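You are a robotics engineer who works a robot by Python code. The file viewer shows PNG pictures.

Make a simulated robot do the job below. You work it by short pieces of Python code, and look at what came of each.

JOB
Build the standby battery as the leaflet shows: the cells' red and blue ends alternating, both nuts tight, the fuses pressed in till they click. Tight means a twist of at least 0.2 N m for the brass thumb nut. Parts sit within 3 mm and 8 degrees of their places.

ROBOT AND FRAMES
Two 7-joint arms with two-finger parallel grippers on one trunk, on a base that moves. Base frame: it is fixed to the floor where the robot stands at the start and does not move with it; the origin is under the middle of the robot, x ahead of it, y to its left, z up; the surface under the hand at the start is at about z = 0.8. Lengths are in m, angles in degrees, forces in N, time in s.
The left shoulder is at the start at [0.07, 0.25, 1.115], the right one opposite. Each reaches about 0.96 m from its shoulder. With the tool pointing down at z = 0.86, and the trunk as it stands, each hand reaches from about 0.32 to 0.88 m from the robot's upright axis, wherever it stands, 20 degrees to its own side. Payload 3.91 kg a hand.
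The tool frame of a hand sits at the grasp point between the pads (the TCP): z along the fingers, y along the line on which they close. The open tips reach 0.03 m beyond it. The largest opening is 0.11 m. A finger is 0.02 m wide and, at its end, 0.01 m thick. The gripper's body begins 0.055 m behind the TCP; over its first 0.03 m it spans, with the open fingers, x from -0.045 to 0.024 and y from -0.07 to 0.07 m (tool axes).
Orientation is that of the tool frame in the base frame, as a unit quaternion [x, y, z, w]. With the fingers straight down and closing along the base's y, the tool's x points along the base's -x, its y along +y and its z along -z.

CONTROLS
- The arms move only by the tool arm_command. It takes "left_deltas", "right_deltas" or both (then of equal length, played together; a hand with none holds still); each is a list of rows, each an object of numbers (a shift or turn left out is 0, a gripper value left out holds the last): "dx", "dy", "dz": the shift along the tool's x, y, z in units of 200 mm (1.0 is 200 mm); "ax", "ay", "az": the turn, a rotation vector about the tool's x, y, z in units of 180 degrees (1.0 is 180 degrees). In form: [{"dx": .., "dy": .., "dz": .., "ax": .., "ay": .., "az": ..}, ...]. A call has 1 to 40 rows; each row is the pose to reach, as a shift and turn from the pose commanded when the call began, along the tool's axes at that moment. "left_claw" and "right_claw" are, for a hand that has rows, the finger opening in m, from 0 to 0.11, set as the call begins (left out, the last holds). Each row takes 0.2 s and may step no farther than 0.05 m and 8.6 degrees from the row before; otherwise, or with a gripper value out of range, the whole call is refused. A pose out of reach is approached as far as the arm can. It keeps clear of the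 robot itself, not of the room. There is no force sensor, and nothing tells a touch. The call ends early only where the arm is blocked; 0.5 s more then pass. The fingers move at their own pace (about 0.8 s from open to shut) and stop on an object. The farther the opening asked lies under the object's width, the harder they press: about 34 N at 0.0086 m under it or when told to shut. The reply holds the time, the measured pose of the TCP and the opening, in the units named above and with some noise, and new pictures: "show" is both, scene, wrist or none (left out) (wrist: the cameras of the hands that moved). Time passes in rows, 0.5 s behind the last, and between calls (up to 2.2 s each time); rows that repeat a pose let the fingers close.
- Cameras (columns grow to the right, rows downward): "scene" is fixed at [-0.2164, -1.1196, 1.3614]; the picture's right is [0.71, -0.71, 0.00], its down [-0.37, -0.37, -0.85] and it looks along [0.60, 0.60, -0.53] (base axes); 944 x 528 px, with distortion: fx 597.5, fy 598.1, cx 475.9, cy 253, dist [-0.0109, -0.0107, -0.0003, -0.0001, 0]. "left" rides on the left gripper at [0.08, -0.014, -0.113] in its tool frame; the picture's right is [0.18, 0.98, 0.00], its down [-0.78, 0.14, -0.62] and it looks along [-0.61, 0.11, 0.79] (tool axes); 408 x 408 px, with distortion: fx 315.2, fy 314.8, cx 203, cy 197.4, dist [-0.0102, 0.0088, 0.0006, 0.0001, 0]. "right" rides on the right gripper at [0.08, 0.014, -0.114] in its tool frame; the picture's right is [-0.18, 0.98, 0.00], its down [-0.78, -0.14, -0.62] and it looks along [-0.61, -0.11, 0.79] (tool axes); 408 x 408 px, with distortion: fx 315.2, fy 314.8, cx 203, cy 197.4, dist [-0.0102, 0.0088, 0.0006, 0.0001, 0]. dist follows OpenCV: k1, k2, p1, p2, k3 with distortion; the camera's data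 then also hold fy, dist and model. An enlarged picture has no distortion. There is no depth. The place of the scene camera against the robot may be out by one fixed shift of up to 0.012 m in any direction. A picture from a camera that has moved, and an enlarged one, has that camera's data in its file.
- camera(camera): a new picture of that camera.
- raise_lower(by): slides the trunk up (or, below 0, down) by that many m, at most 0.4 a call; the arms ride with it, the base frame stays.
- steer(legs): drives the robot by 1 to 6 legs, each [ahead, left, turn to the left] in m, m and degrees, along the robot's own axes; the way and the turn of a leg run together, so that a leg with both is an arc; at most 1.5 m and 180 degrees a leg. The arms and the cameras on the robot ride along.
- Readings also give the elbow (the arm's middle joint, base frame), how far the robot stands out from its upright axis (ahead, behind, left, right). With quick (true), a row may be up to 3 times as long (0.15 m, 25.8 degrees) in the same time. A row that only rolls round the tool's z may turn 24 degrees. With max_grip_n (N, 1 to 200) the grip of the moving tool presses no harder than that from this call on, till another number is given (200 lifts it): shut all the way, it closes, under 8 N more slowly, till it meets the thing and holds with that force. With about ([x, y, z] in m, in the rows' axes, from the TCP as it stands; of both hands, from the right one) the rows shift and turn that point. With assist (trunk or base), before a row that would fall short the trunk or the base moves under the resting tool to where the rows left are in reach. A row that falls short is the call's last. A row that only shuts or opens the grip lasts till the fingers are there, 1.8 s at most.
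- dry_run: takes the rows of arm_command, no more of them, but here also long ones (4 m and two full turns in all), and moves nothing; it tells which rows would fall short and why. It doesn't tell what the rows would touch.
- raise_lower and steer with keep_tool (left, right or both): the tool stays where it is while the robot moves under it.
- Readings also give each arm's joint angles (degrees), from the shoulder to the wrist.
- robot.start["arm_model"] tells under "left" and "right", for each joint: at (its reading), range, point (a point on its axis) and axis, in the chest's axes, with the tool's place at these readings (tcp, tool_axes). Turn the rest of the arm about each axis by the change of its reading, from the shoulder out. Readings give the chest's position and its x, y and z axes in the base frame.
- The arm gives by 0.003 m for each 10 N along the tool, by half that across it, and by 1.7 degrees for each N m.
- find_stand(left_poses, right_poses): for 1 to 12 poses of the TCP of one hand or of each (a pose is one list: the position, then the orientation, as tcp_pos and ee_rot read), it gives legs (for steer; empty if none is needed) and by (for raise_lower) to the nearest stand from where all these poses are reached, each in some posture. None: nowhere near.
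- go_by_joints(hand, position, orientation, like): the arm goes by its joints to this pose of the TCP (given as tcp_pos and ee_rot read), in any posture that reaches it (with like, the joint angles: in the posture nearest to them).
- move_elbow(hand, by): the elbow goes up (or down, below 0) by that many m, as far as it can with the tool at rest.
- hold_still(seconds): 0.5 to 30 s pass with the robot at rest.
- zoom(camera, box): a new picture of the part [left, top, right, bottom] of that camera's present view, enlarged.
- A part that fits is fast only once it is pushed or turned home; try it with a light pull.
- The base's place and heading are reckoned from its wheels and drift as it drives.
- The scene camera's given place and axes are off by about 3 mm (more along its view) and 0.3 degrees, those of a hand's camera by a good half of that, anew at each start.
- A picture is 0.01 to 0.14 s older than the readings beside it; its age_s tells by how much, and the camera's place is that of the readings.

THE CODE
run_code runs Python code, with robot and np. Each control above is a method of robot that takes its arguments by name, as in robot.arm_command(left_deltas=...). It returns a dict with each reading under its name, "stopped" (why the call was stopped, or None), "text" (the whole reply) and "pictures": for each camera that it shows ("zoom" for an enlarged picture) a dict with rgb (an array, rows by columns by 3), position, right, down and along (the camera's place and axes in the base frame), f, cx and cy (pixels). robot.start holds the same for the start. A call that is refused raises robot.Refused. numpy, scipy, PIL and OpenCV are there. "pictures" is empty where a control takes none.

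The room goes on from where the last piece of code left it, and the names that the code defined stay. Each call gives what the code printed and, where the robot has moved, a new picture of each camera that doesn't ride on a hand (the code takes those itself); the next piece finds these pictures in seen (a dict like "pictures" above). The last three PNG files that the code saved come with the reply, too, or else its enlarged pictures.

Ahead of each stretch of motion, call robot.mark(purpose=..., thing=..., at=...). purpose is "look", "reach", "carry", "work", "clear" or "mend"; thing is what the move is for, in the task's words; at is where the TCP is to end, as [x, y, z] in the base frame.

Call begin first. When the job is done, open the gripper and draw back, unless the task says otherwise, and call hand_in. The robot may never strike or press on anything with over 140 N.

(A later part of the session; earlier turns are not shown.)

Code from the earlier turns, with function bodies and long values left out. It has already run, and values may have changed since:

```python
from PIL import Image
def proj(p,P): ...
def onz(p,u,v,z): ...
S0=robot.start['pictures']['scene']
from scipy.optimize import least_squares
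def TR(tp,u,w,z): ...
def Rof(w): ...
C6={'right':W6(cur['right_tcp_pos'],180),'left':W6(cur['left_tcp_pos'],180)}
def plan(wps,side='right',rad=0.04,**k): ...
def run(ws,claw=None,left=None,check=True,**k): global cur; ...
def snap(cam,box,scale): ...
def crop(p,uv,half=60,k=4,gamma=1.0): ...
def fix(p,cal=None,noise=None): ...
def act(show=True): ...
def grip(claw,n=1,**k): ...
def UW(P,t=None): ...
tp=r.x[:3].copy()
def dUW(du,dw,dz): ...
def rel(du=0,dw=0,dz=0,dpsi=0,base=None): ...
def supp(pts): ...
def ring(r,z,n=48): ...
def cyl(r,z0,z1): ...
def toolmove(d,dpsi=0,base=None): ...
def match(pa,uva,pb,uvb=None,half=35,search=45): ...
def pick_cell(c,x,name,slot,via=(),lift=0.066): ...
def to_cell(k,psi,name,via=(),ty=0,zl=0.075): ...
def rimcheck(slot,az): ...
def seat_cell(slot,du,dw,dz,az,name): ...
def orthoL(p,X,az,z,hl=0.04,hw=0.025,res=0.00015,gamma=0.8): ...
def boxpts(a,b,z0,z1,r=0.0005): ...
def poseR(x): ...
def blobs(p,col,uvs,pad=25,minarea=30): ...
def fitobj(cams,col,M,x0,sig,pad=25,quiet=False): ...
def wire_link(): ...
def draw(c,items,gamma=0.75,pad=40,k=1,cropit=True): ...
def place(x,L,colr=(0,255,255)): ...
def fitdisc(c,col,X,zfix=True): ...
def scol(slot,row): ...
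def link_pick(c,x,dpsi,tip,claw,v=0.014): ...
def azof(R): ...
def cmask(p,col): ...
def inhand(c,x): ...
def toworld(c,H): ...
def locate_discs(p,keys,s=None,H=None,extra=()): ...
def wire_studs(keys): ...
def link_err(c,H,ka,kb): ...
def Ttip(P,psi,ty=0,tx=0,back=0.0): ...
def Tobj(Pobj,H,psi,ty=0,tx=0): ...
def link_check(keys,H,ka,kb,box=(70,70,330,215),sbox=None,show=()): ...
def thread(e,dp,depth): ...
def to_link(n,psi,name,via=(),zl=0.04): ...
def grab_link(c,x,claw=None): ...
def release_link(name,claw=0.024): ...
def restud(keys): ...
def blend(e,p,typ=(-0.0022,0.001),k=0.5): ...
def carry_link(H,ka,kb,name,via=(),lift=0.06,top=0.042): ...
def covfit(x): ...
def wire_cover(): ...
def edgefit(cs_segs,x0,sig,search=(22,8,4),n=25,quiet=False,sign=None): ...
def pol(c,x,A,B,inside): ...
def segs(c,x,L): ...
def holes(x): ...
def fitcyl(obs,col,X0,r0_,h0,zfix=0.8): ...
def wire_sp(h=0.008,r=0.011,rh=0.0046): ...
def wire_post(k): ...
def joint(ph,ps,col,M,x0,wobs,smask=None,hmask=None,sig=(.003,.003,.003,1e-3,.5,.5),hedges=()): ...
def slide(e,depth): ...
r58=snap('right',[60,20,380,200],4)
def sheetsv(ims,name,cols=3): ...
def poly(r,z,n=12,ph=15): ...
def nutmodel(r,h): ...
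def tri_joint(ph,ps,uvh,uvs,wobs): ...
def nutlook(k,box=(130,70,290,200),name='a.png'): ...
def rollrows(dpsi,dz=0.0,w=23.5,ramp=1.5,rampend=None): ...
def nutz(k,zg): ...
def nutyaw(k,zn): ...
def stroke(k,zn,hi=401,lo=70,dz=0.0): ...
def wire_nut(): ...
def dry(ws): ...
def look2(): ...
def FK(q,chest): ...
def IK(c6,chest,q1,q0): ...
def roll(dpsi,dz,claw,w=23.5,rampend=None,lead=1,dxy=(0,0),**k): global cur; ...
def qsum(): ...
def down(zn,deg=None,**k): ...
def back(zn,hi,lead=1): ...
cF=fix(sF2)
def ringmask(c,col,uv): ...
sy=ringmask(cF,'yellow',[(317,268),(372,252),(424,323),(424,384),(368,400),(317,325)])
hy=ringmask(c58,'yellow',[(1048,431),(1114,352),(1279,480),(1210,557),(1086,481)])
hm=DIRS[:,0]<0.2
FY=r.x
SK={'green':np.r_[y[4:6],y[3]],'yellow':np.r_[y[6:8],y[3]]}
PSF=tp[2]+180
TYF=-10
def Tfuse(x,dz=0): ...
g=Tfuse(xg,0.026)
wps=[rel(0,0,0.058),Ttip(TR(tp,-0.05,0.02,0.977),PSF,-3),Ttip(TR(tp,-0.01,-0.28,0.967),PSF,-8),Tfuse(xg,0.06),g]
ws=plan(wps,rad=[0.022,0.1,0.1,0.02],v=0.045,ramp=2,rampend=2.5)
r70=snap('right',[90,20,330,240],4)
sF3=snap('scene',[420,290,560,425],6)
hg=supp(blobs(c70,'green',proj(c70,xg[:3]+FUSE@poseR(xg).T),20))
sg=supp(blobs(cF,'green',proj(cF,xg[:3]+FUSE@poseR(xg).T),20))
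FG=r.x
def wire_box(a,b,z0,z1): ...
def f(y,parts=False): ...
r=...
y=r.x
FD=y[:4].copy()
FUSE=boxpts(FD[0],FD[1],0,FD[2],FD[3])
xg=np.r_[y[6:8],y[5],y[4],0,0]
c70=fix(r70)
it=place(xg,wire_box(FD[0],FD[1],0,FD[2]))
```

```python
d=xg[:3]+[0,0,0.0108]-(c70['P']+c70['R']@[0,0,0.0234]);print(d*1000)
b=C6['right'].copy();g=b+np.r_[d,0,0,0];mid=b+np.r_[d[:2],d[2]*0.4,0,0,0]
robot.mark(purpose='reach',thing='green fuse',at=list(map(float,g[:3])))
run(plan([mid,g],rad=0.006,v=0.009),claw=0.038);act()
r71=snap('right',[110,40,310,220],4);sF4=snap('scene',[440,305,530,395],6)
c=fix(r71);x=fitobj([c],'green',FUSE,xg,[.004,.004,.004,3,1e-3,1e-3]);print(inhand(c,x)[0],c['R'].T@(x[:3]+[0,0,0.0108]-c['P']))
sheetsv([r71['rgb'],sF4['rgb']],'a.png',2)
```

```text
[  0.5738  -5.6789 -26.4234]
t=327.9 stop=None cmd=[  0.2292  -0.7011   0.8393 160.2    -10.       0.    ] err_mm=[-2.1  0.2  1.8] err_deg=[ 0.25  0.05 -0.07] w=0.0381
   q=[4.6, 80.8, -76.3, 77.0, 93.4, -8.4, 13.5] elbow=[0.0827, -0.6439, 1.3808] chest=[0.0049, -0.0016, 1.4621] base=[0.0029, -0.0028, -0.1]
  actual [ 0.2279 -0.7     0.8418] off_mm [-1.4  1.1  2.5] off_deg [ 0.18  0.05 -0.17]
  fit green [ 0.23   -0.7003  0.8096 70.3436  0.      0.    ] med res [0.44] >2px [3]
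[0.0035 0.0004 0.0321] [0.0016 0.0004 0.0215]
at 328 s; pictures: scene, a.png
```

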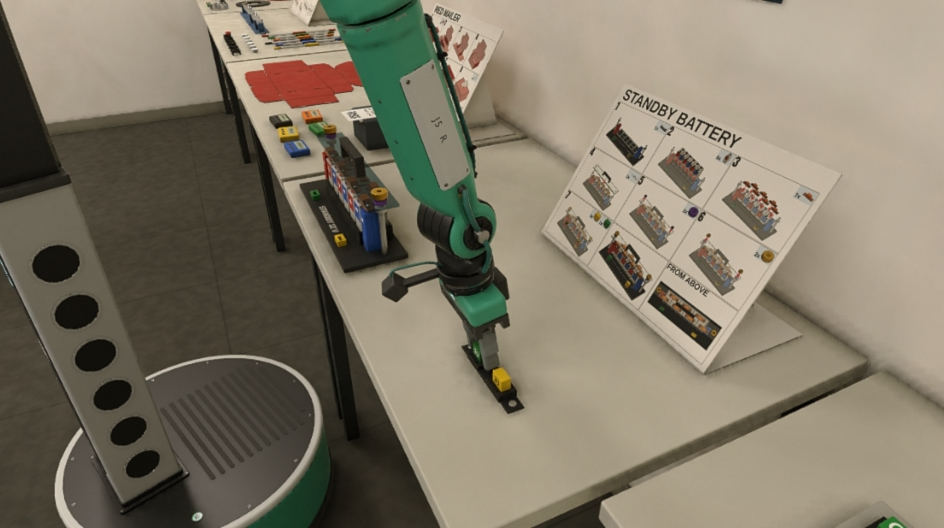

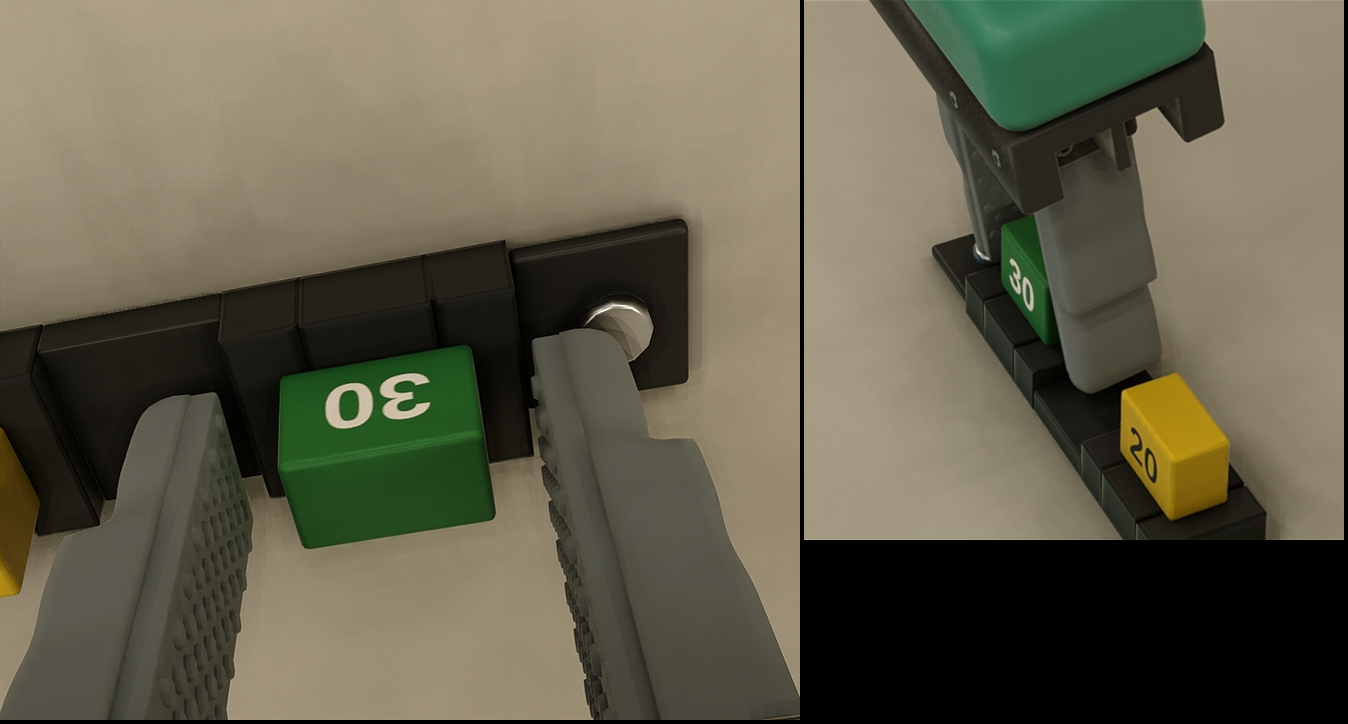

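```python
g=rel(-0.001,0,0.0025)
run([g])
robot.mark(purpose='carry',thing='green fuse',at=list(map(float,Ttip(SK['green']+[0,0,0.004],PSF,TYF)[:3])))
grip(0.0);act()
r72=snap('right',[110,40,310,220],4);sF5=snap('scene',[440,305,530,395],6)
c=fix(r72);x=fitobj([c],'green',FUSE,xg,[.004,.004,.004,3,1,1e-3]);HF=inhand(c,x);print(HF)
sheetsv([r72['rgb'],draw(c,place(x,wire_box(FD[0],FD[1],0,FD[2])),k=3,pad=20)],'a.png',2)
```

```text
t=328.3 stop=None cmd=[  0.2283  -0.7008   0.8418 160.2    -10.       0.    ] err_mm=[-1.6  0.4  1. ] err_deg=[ 0.13  0.07 -0.08] w=0.0381
   q=[4.6, 81.1, -76.5, 77.3, 92.6, -8.3, 14.5] elbow=[0.079, -0.6412, 1.3814] chest=[0.0049, -0.0015, 1.4621] base=[0.0029, -0.0028, -0.1]
t=328.9 stop=None cmd=[  0.2283  -0.7008   0.8418 160.2    -10.       0.    ] err_mm=[-1.3  0.1  0.7] err_deg=[0.24 0.05 0.04] w=0.0227
   q=[4.5, 81.0, -76.3, 77.2, 93.5, -8.4, 13.5] elbow=[0.079, -0.6412, 1.3814] chest=[0.0049, -0.0016, 1.4621] base=[0.0029, -0.0028, -0.1]
  actual [ 0.2274 -0.6986  0.8426] off_mm [-0.9  2.2  0.8] off_deg [ 0.27  0.07 -0.16]
  fit green [ 0.2296 -0.6996  0.8094 70.0775  0.6256  0.    ] med res [0.35] >2px [6]
(array([ 0.0033, -0.0002,  0.0331]), array([[ 0.0032,  0.9853, -0.1709],
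       [ 0.9999, -0.0007,  0.015 ],
       [ 0.0146, -0.1709, -0.9852]]))
at 329 s; pictures: scene, a.png
```

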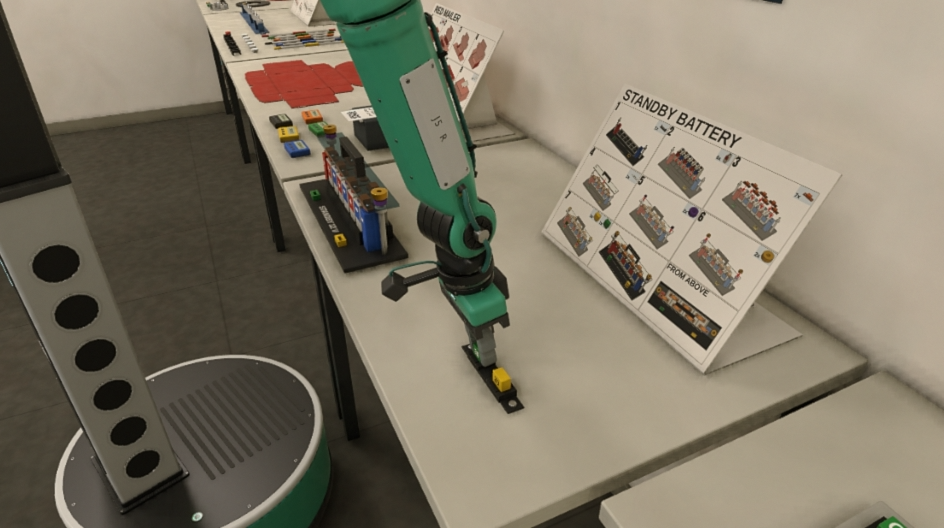

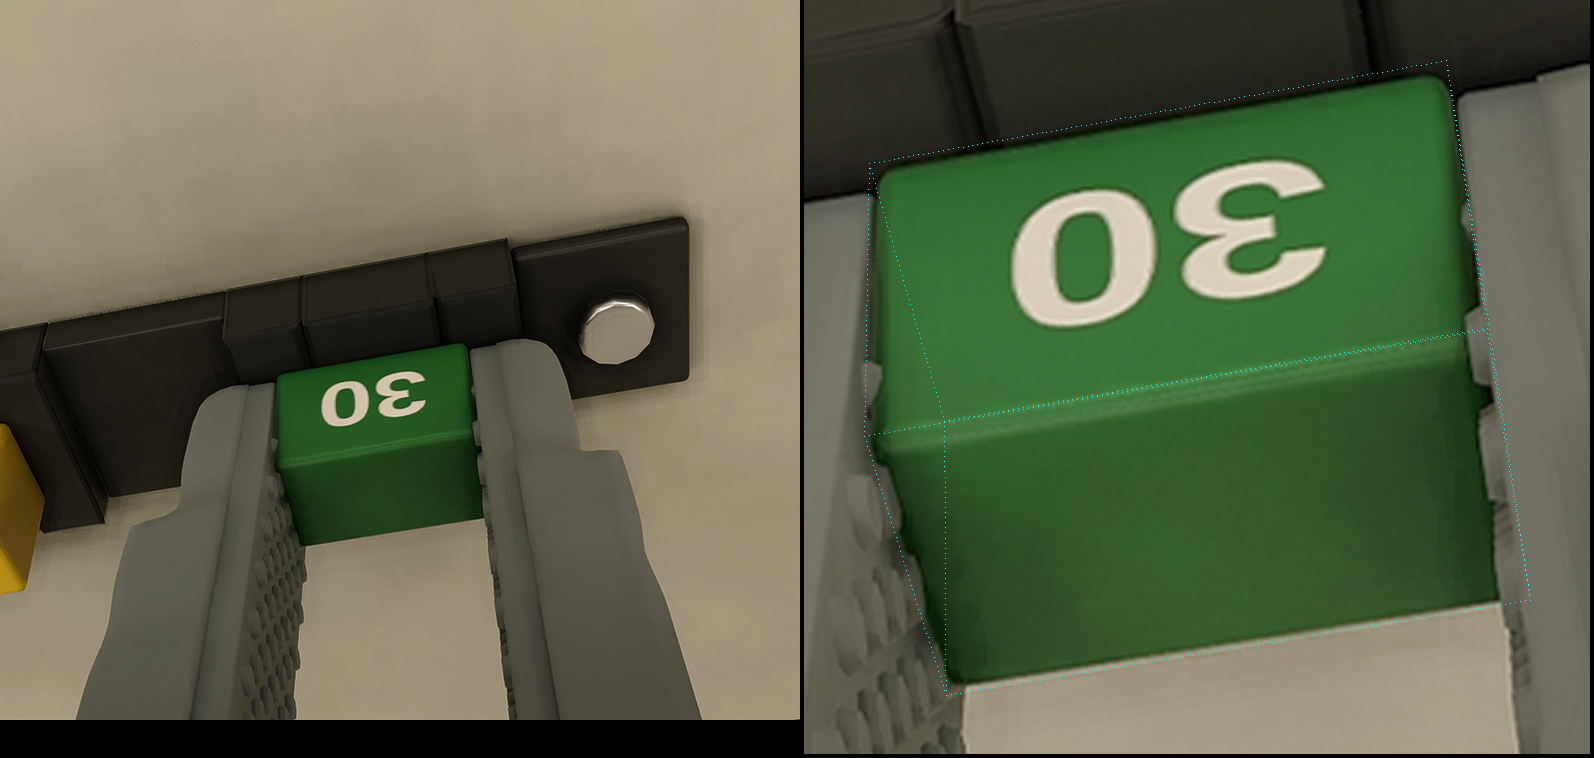

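```python
OFF=np.array([-0.002,0.0008,0.0022])
def TF(P): return Tobj(P,HF,PSF,TYF)
g=TF(SK['green']+[0,0,0.015])
wps=[rel(0,0,0.05),TF(TR(tp,-0.085,-0.28,0.875)),TF(TR(tp,-0.08,0.05,0.872)),TF(SK['green']+[0,0,0.04]),g]
ws=plan(wps,rad=[0.025,0.07,0.05,0.014],v=0.04,ramp=4,rampend=3.5)
for w_ in ws: print(np.round(UW(w_[:3]+OFF+Rof(w_)@HF[0]),3))
robot.mark(purpose='carry',thing='green fuse to the green socket',at=list(map(float,g[:3])))
run(ws);act()
def lookF(col):
    uv=proj(fix(S0),SK[col]);return snap('right',[110,20,310,200],4),snap('scene',[uv[0]-60,uv[1]-50,uv[0]+60,uv[1]+30],6)
ph,ps=lookF('green')
sheetsv([ph['rgb'],ps['rgb']],'a.png',2)
```

```text
[ 0.036 -0.477  0.816]
[ 0.036 -0.477  0.83 ]
[ 0.034 -0.473  0.854]
[ 0.017 -0.446  0.863]
[-0.003 -0.413  0.865]
[-0.024 -0.38   0.868]
[-0.044 -0.346  0.87 ]
[-0.063 -0.312  0.872]
[-0.076 -0.276  0.874]
[-0.083 -0.237  0.874]
[-0.084 -0.199  0.874]
[-0.083 -0.16   0.874]
[-0.083 -0.121  0.874]
[-0.082 -0.082  0.873]
[-0.081 -0.043  0.873]
[-0.081 -0.004  0.872]
[-0.079  0.035  0.872]
[-0.071  0.073  0.868]
[-0.061  0.097  0.86 ]
[-0.06   0.1    0.844]
[-0.06   0.1    0.839]
t=334.1 stop=None cmd=[  0.332   -0.1251   0.8695 160.2781 -10.       0.    ] err_mm=[-3.5  0.6  3.8] err_deg=[ 0.24  0.05 -0.04] w=0.0227
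   q=[18.5, 34.2, -76.7, 109.1, 15.7, -81.0, 94.8] elbow=[0.1815, -0.4598, 1.142] chest=[0.0047, 0.0005, 1.4635] base=[0.0029, -0.0028, -0.1]
  actual [ 0.3312 -0.1234  0.8732] off_mm [-0.8  1.7  3.7] off_deg [ 0.26 -0.05 -0.34]
at 334 s; pictures: scene, a.png
```

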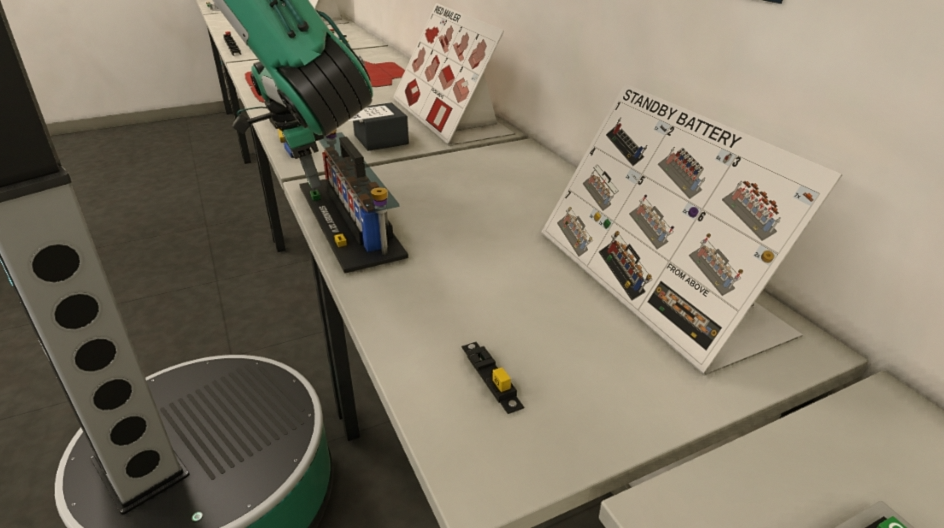

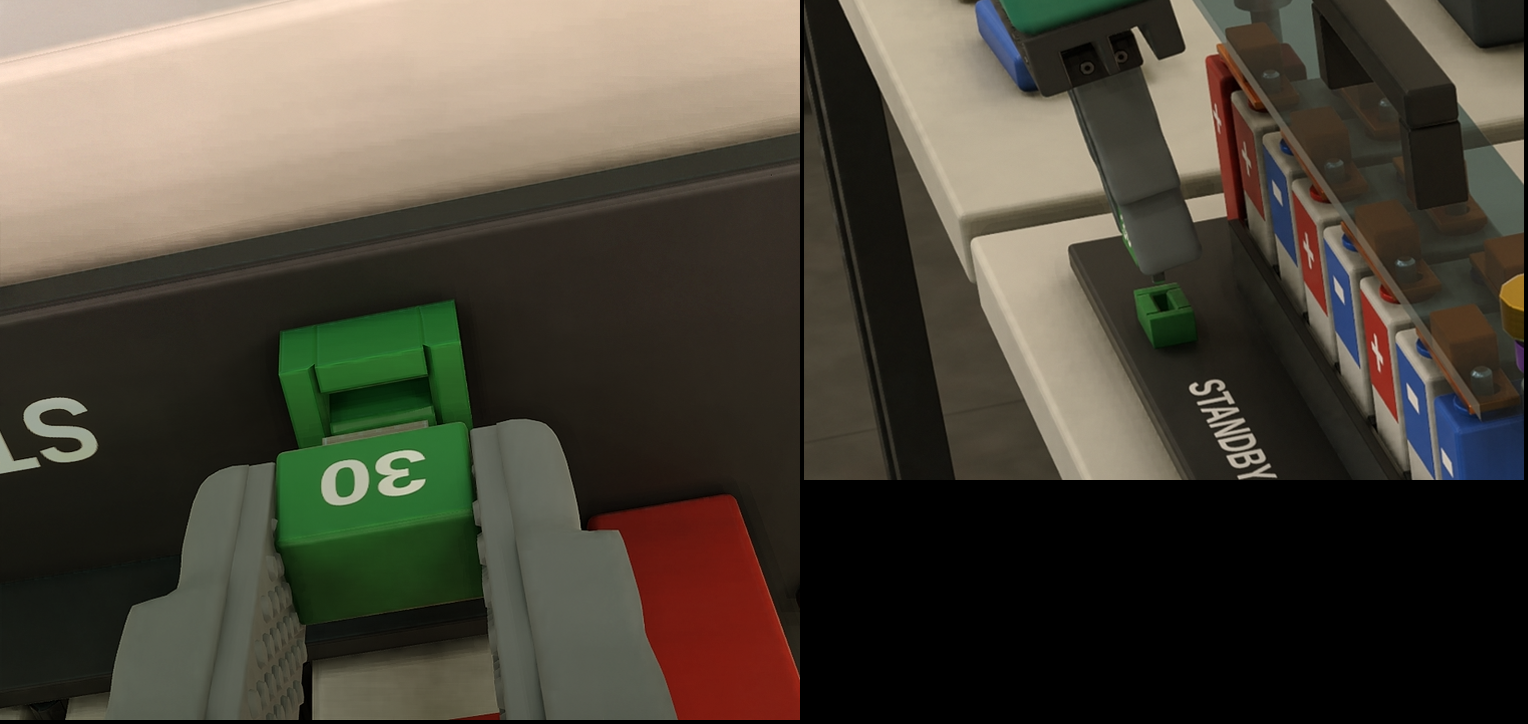

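```python
ph6=snap('right',[170,85,238,153],6)
A=crop(ph6,(204,204),204,3,0.7)
Image.fromarray(A).save('a.png')
sheetsv([crop(ps,(358,295),65,9,0.55)],'b.png',1)
```

```text
at 334 s; pictures: a.png, b.png
```

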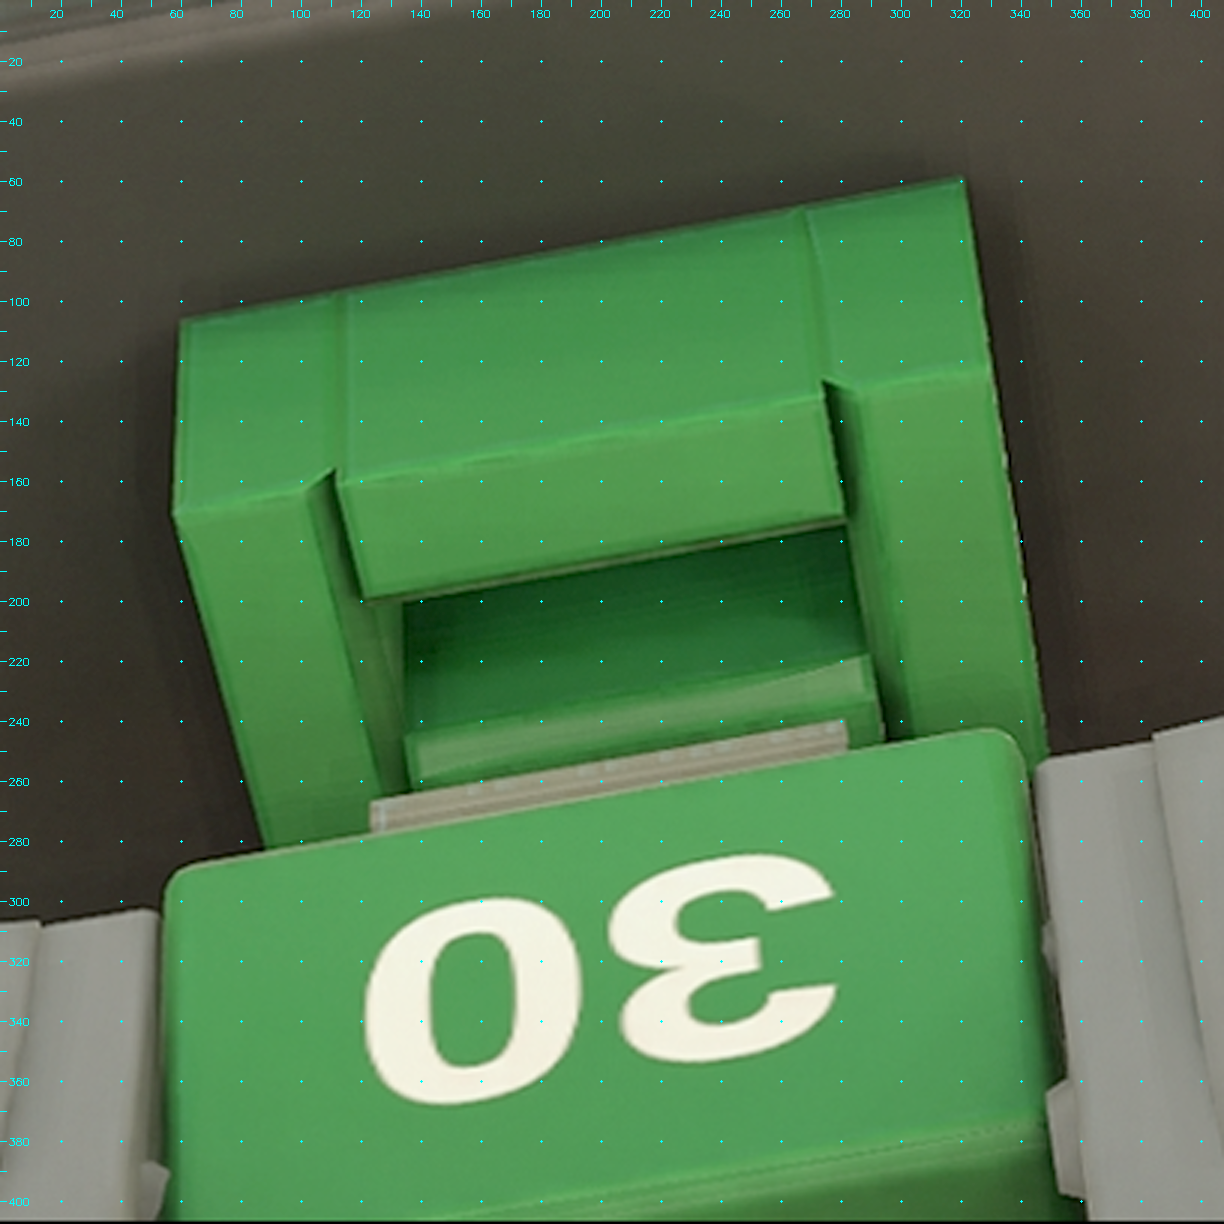

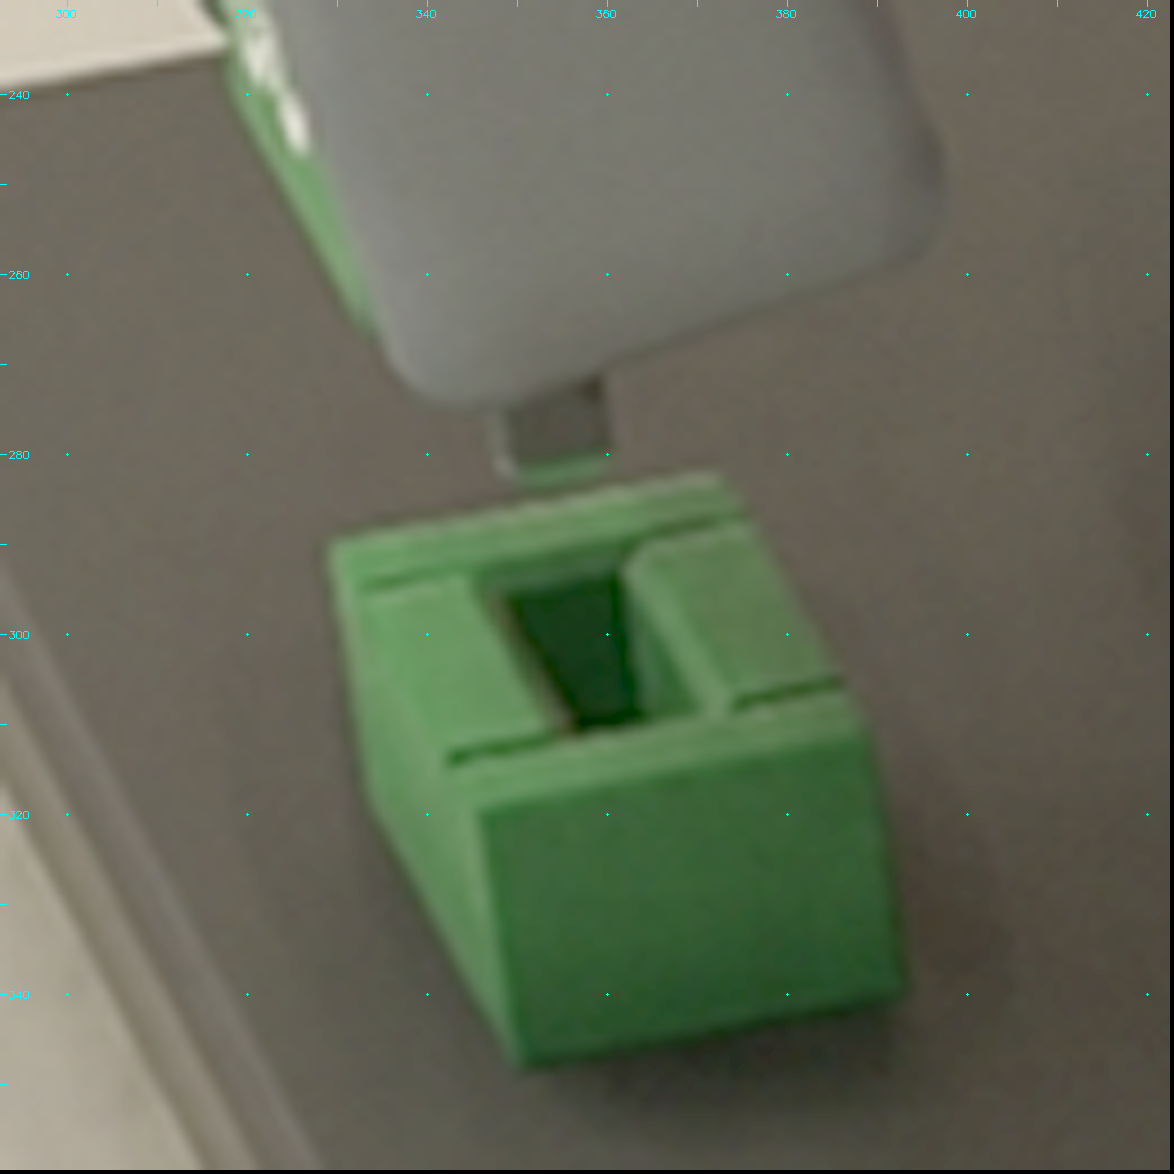

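```python
def bladefit(col,ph6,ps,hs,hb,ss,sb,dims=None):
    # hs: hand px of socket front corners [bottom -w, bottom +w, top -w, top +w]; hb: blade front-bottom corners [-w,+w]
    # ss: scene px dict {(su,sw,top):uv}; sb: blade -w end bottom corners [front, back]
    cs=fix(ps)
    def f(y,show=False):
        S=y[:3];c=fix(ph6,noise=y[3:9]);B=y[9:12];a,b,h,L,t=y[12:17];yaw=y[17]
        o=[proj(c,S+dUW(-b,sw*a,-h*(1-top)))-uv for (sw,top),uv in zip([(-1,0),(1,0),(-1,1),(1,1)],hs) if uv is not None]
        o+=[(proj(cs,S+dUW(su*b,sw*a,-h*(1-top)))-uv)*1.5 for (su,sw,top),uv in ss.items()]
        o+=[proj(c,B+dUW(-t-sw*L*np.radians(yaw),sw*L,0))-uv for sw,uv in zip((-1,1),hb)]
        o+=[(proj(cs,B+dUW(su*t+L*np.radians(yaw),-L,0))-uv)*1.5 for su,uv in zip((-1,1),sb) if uv is not None]
        if show: print('  res',np.round(np.concatenate(o),1))
        pri=[(S-SK[col])/0.0007,y[3:6]/0.0015,y[6:9]/np.radians(0.15),(y[12:17]-(BD0 if dims is None else dims))/(0.001 if dims is None else 0.00005)]
        return np.concatenate(o+pri)
    y=least_squares(f,np.r_[SK[col],np.zeros(6),SK[col]+[0,0,0.006],BD0,0],x_scale=[.001]*17+[1]).x;f(y,True)
    ph6['noise']=y[3:9];c=fix(ph6);e=UW(y[9:12])-UW(y[:3])
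    print('  socket',UW(y[:3]),'dims',np.round(y[12:17]*1000,2),'yaw',y[17],'\n  noise',np.round(y[3:6]*1000,1),'off',np.round((c['P']-ph6['c6'][:3])*1000,1),'blade in hand',c['R'].T@(y[9:12]-c['P']),'e',np.round(e*1000,2))
    return e,y,c
BD0=np.array([0.0126,0.0075,0.012,0.007,0.002])
e,yb,c=bladefit('green',ph6,ps,[(60,106),(321,58),(57,170),(330,122)],[(123,266.5),(281,239.5)],{(-1,1,1):(329,289.5),(1,1,1):(372.5,282),(-1,-1,1):(345.5,319.5),(1,-1,1):(388.5,311),(-1,-1,0):(350.5,348),(1,-1,0):(393,340)},[(348,283.5),(360.5,281.5)])
x=toworld(c,HF);print('body bottom',(UW(x[:3])-UW(yb[:3]))*1000,x[3:])
for uv in[(121,199),(282,172),(137,262),(291,232),(126,262),(300,238)]: print(np.round((UW(onz(c,*map(np.array,uv),yb[2]))-UW(yb[:3]))*1000,1))
```

```text
res [-0.4  0.3 -0.1 -0.3  0.5  1.2  0.2 -0.4  0.2  1.  -0.5  0.2 -0.5 -0.3  0.4  0.1 -1.2  0.4  0.2 -0.1 -0.2 -0.8  0.  -0.   1.6 -0.7 -0.1 -0.8]
  socket [-0.0604  0.1001  0.8233] dims [12.3   7.32 10.84  6.95  1.9 ] yaw -0.6230879130347198 
  noise [-0.9 -1.5 -0.6] off [-1.8  0.2  3.1] blade in hand [0.0062 0.0001 0.0385] e [-1.46 -0.28 10.39]
body bottom [ 0.526  -0.6206 16.1322] [70.0608  0.6789 -0.1349]
[-3.3 -7.4  0. ]
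[-3.1  7.4  0. ]
[ 3.6 -7.4  0. ]
[3.3 7.2 0. ]
[ 3.4 -8.4  0. ]
[4.1 8.  0. ]
at 334 s; pictures: none, as the robot has not moved
```

```python
BD=yb[12:17].copy()
g=rel(0.0014,0.0004,-0.008)
run(plan([g],v=0.004))
ph6=snap('right',[170,85,238,153],6);ph,ps=lookF('green')
sheetsv([crop(ph6,(204,204),204,2,0.7),crop(ps,(358,305),51,8,0.55)],'a.png',2)
```

```text
t=335.3 stop=None cmd=[  0.3335  -0.1252   0.8615 160.2781 -10.       0.    ] err_mm=[-1.9 -0.1  2.9] err_deg=[ 0.24  0.05 -0.04] w=0.0227
   q=[18.3, 33.8, -76.7, 107.5, 15.6, -79.8, 94.5] elbow=[0.1821, -0.4554, 1.1384] chest=[0.0048, 0.0006, 1.4635] base=[0.0029, -0.0028, -0.1]
at 335 s; pictures: scene, a.png
```

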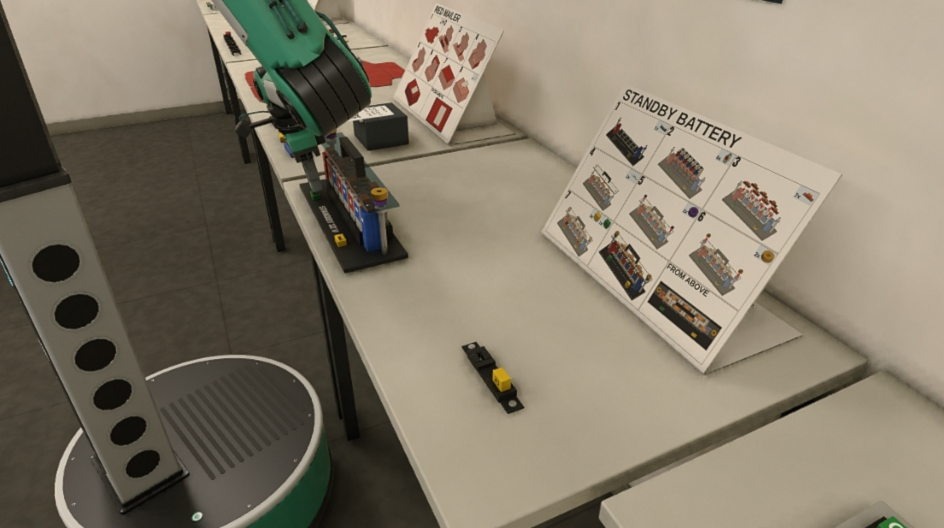

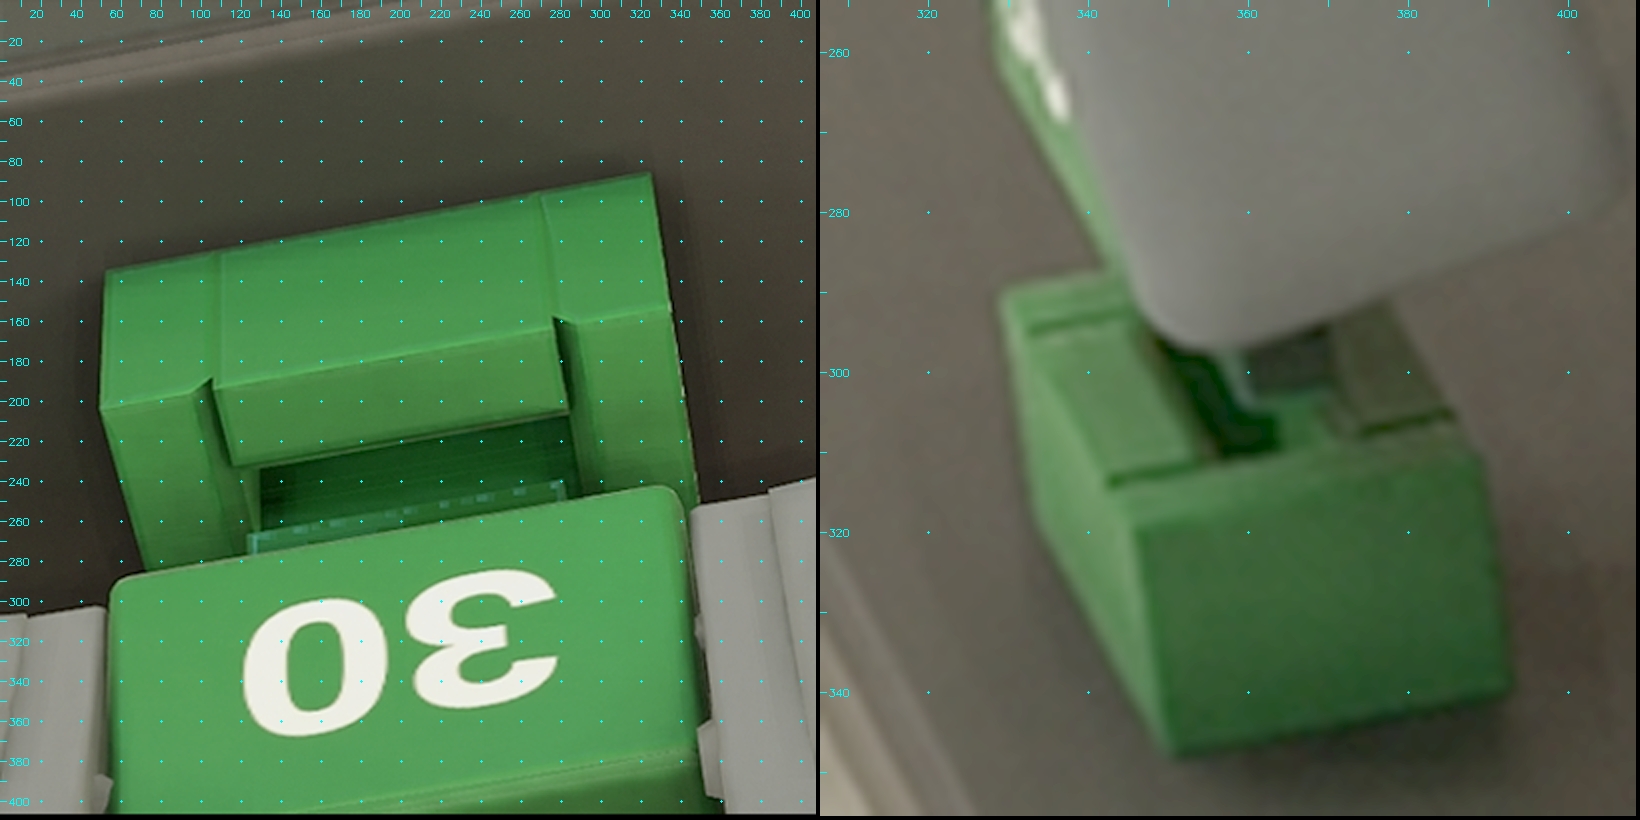

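```python
SSG={(-1,1,1):(329,289.5),(-1,-1,1):(345.5,319.5),(1,-1,1):(388.5,311),(-1,-1,0):(350.5,348),(1,-1,0):(393,340)}
e,yb,c=bladefit('green',ph6,ps,[(52.5,134.5),(325,85),(49,203),(334.5,152)],[(123,266.5),(281,239.5)],SSG,[(358.7,305.5),(371,303.5)],dims=BD)
```

```text
res [-0.3  0.2 -0.  -0.7  0.4  0.8  0.1  0.4  0.2  1.1 -0.6 -0.2  0.3  0.1 -1.3  0.5  0.  -0.  -0.2 -0.8 -0.   0.   1.5 -0.7 -0.  -0.9]
  socket [-0.0604  0.1001  0.8233] dims [12.3   7.31 10.83  6.95  1.9 ] yaw -0.6553282690002157 
  noise [-0.8 -0.7 -0.1] off [-1.  -0.5  2.6] blade in hand [0.0062 0.0001 0.0385] e [ 0.92 -0.31  1.77]
at 335 s; pictures: none, as the robot has not moved
```

```python
bG=rel(-0.0005,0.0002,-0.0098)   # command at which the body would just touch the socket
robot.mark(purpose='work',thing='press the green fuse into its socket',at=list(map(float,bG[:3])))
ws=[rel(-0.0005,0.0002,z) for z in(-0.001,-0.003,-0.0055,-0.008,-0.0105)]+[rel(-0.0003,0.0002,-0.0128)]
run(ws);act()
def gaplook(col,name='a.png'):
    uv=proj(fix(S0),SK[col]);p=snap('right',[170,85,238,153],6);s=snap('scene',[uv[0]-60,uv[1]-50,uv[0]+60,uv[1]+30],6)
    sheetsv([crop(p,(204,204),204,2,0.7),crop(s,proj(fix(s),SK[col]),68,6,0.55)],name,2);return p,s
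pg1,sg1=gaplook('green')
```

```text
t=336.7 stop=None cmd=[  0.3333  -0.1249   0.8487 160.2781 -10.       0.    ] err_mm=[-2.2  1.5  6.8] err_deg=[ 0.09 -0.15 -0.16] w=0.0227
   q=[18.7, 33.3, -77.8, 105.9, 15.4, -78.6, 95.1] elbow=[0.1871, -0.4516, 1.1332] chest=[0.0039, 0.0002, 1.463] base=[0.0029, -0.0028, -0.1]
  actual [ 0.3307 -0.1239  0.8562] off_mm [-2.6  1.   7.5] off_deg [ 0.06 -0.11 -0.36]
at 337 s; pictures: scene, a.png
```

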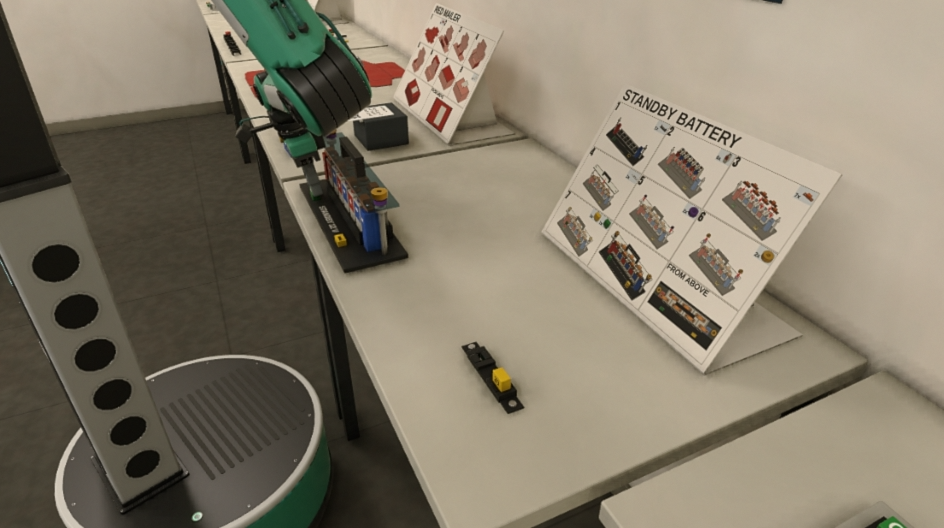

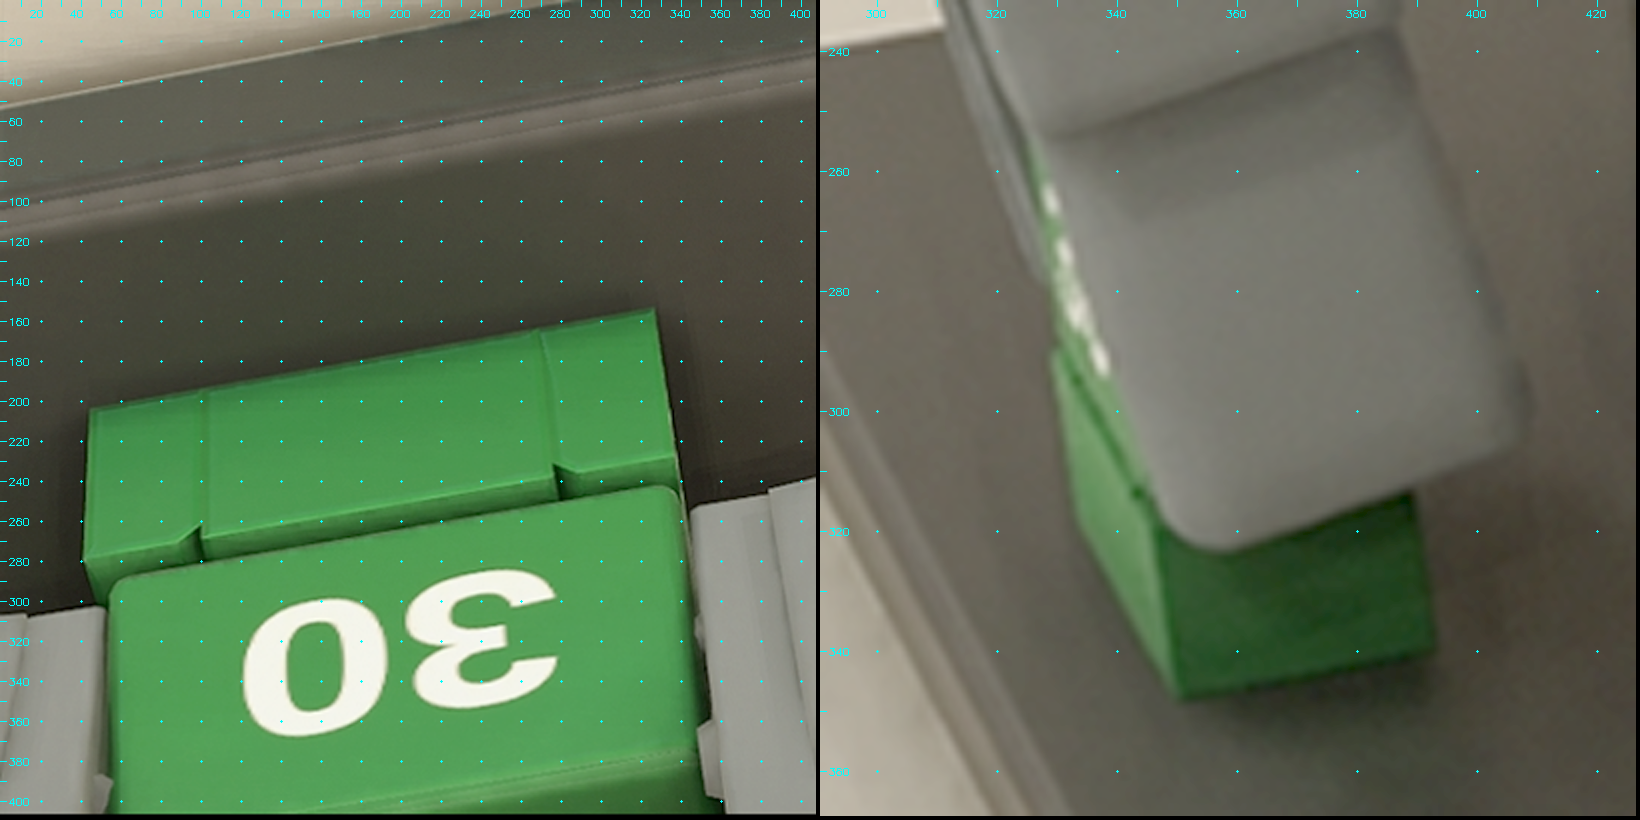

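```python
run([rel(0.0002,0,-0.0017),rel(0.0003,0,-0.0034),rel(0.0004,0,-0.005)]);act()
pg2,sg2=gaplook('green')
```

```text
t=337.4 stop=None cmd=[  0.3336  -0.1251   0.8437 160.2781 -10.       0.    ] err_mm=[-2.5  1.7 11.7] err_deg=[ 0.09 -0.15 -0.16] w=0.0227
   q=[18.7, 33.2, -77.7, 105.7, 15.4, -78.5, 95.0] elbow=[0.1871, -0.4516, 1.1332] chest=[0.0036, 0.0006, 1.4623] base=[0.0029, -0.0028, -0.1]
  actual [ 0.3307 -0.1239  0.8562] off_mm [-2.9  1.2 12.5] off_deg [ 0.05 -0.13 -0.34]
at 337 s; pictures: scene, a.png
```

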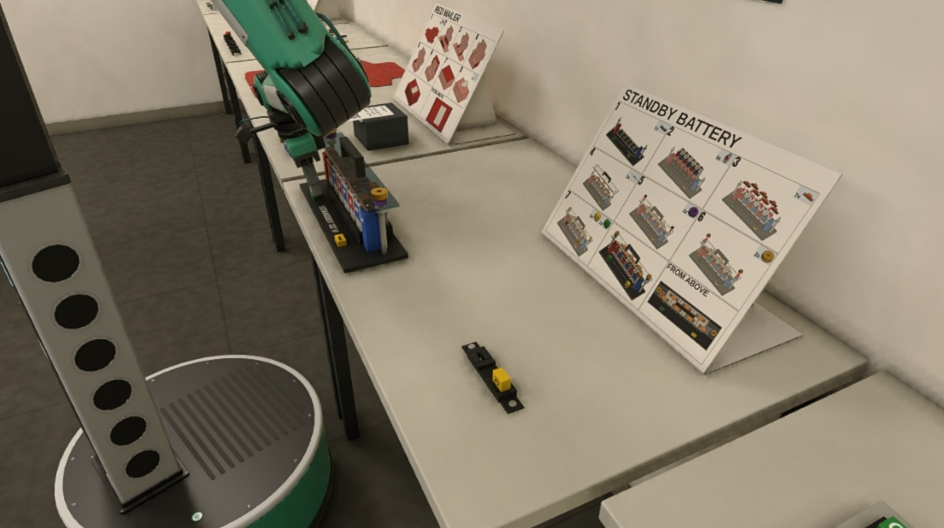

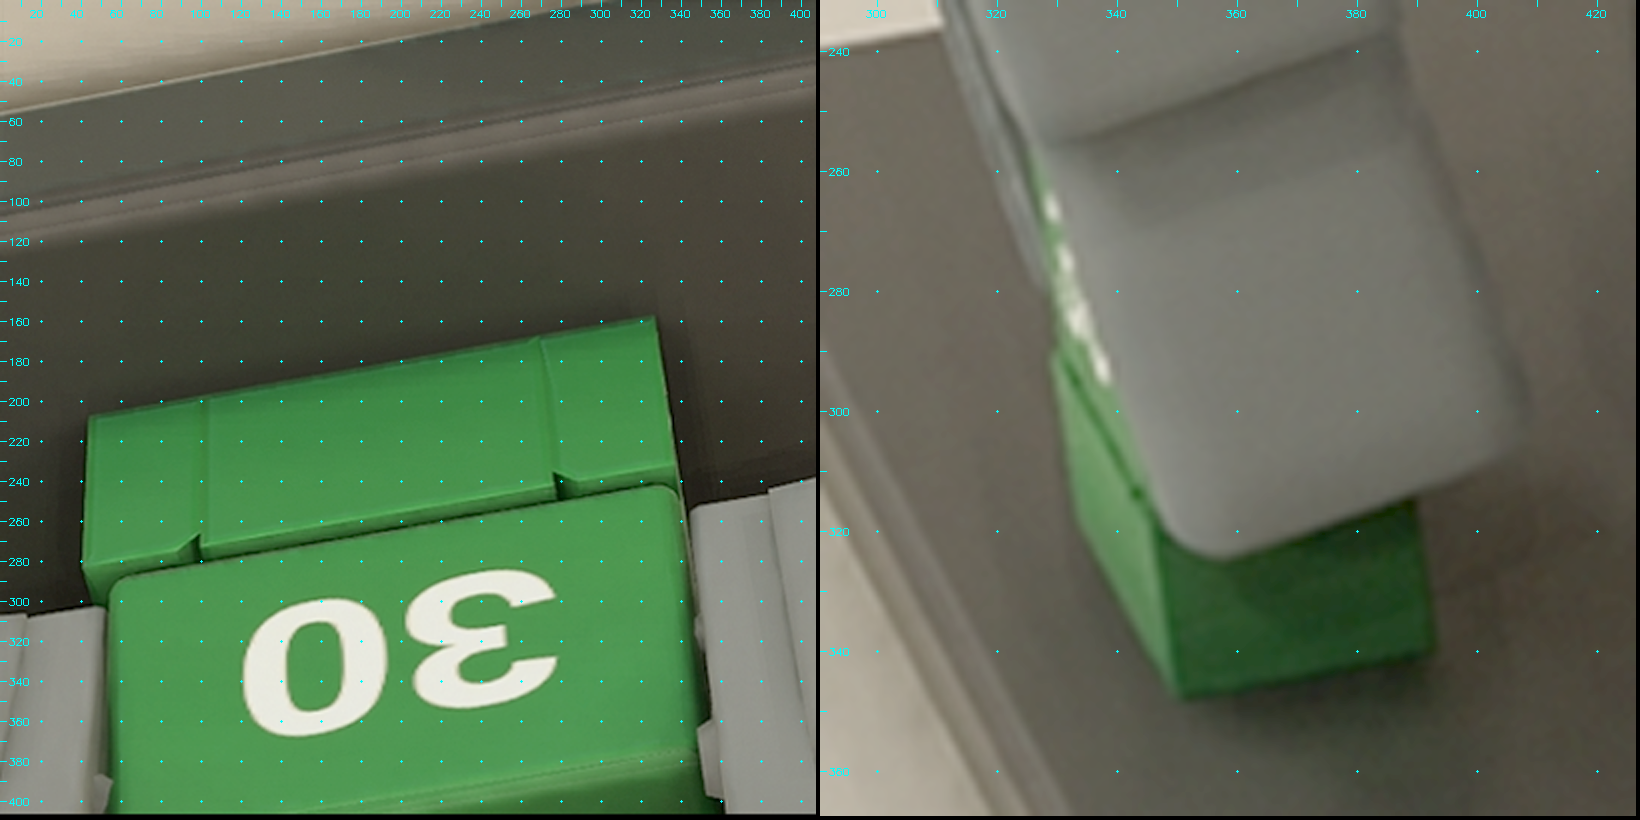

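```python
robot.mark(purpose='work',thing='check the green fuse with a light pull',at=list(map(float,C6['right'][:3]+[0,0,0.0118])))
run([rel(-0.0003,0,0.004),rel(-0.0006,0,0.008),rel(-0.0008,0,0.0104),rel(-0.0009,0,0.0118)]);act()
pg3,sg3=gaplook('green')
```

```text
t=338.5 stop=None cmd=[  0.3328  -0.1248   0.8555 160.2781 -10.       0.    ] err_mm=[-1.6  1.3  0.3] err_deg=[ 0.23 -0.06 -0.15] w=0.0227
   q=[18.5, 33.4, -77.6, 106.2, 15.3, -78.7, 95.0] elbow=[0.1852, -0.4517, 1.1383] chest=[0.0054, 0.0004, 1.4623] base=[0.0029, -0.0027, -0.1]
  actual [ 0.332  -0.1235  0.8555] off_mm [-0.8  1.2  0. ] off_deg [ 0.18  0.1  -0.25]
at 338 s; pictures: scene, a.png
```

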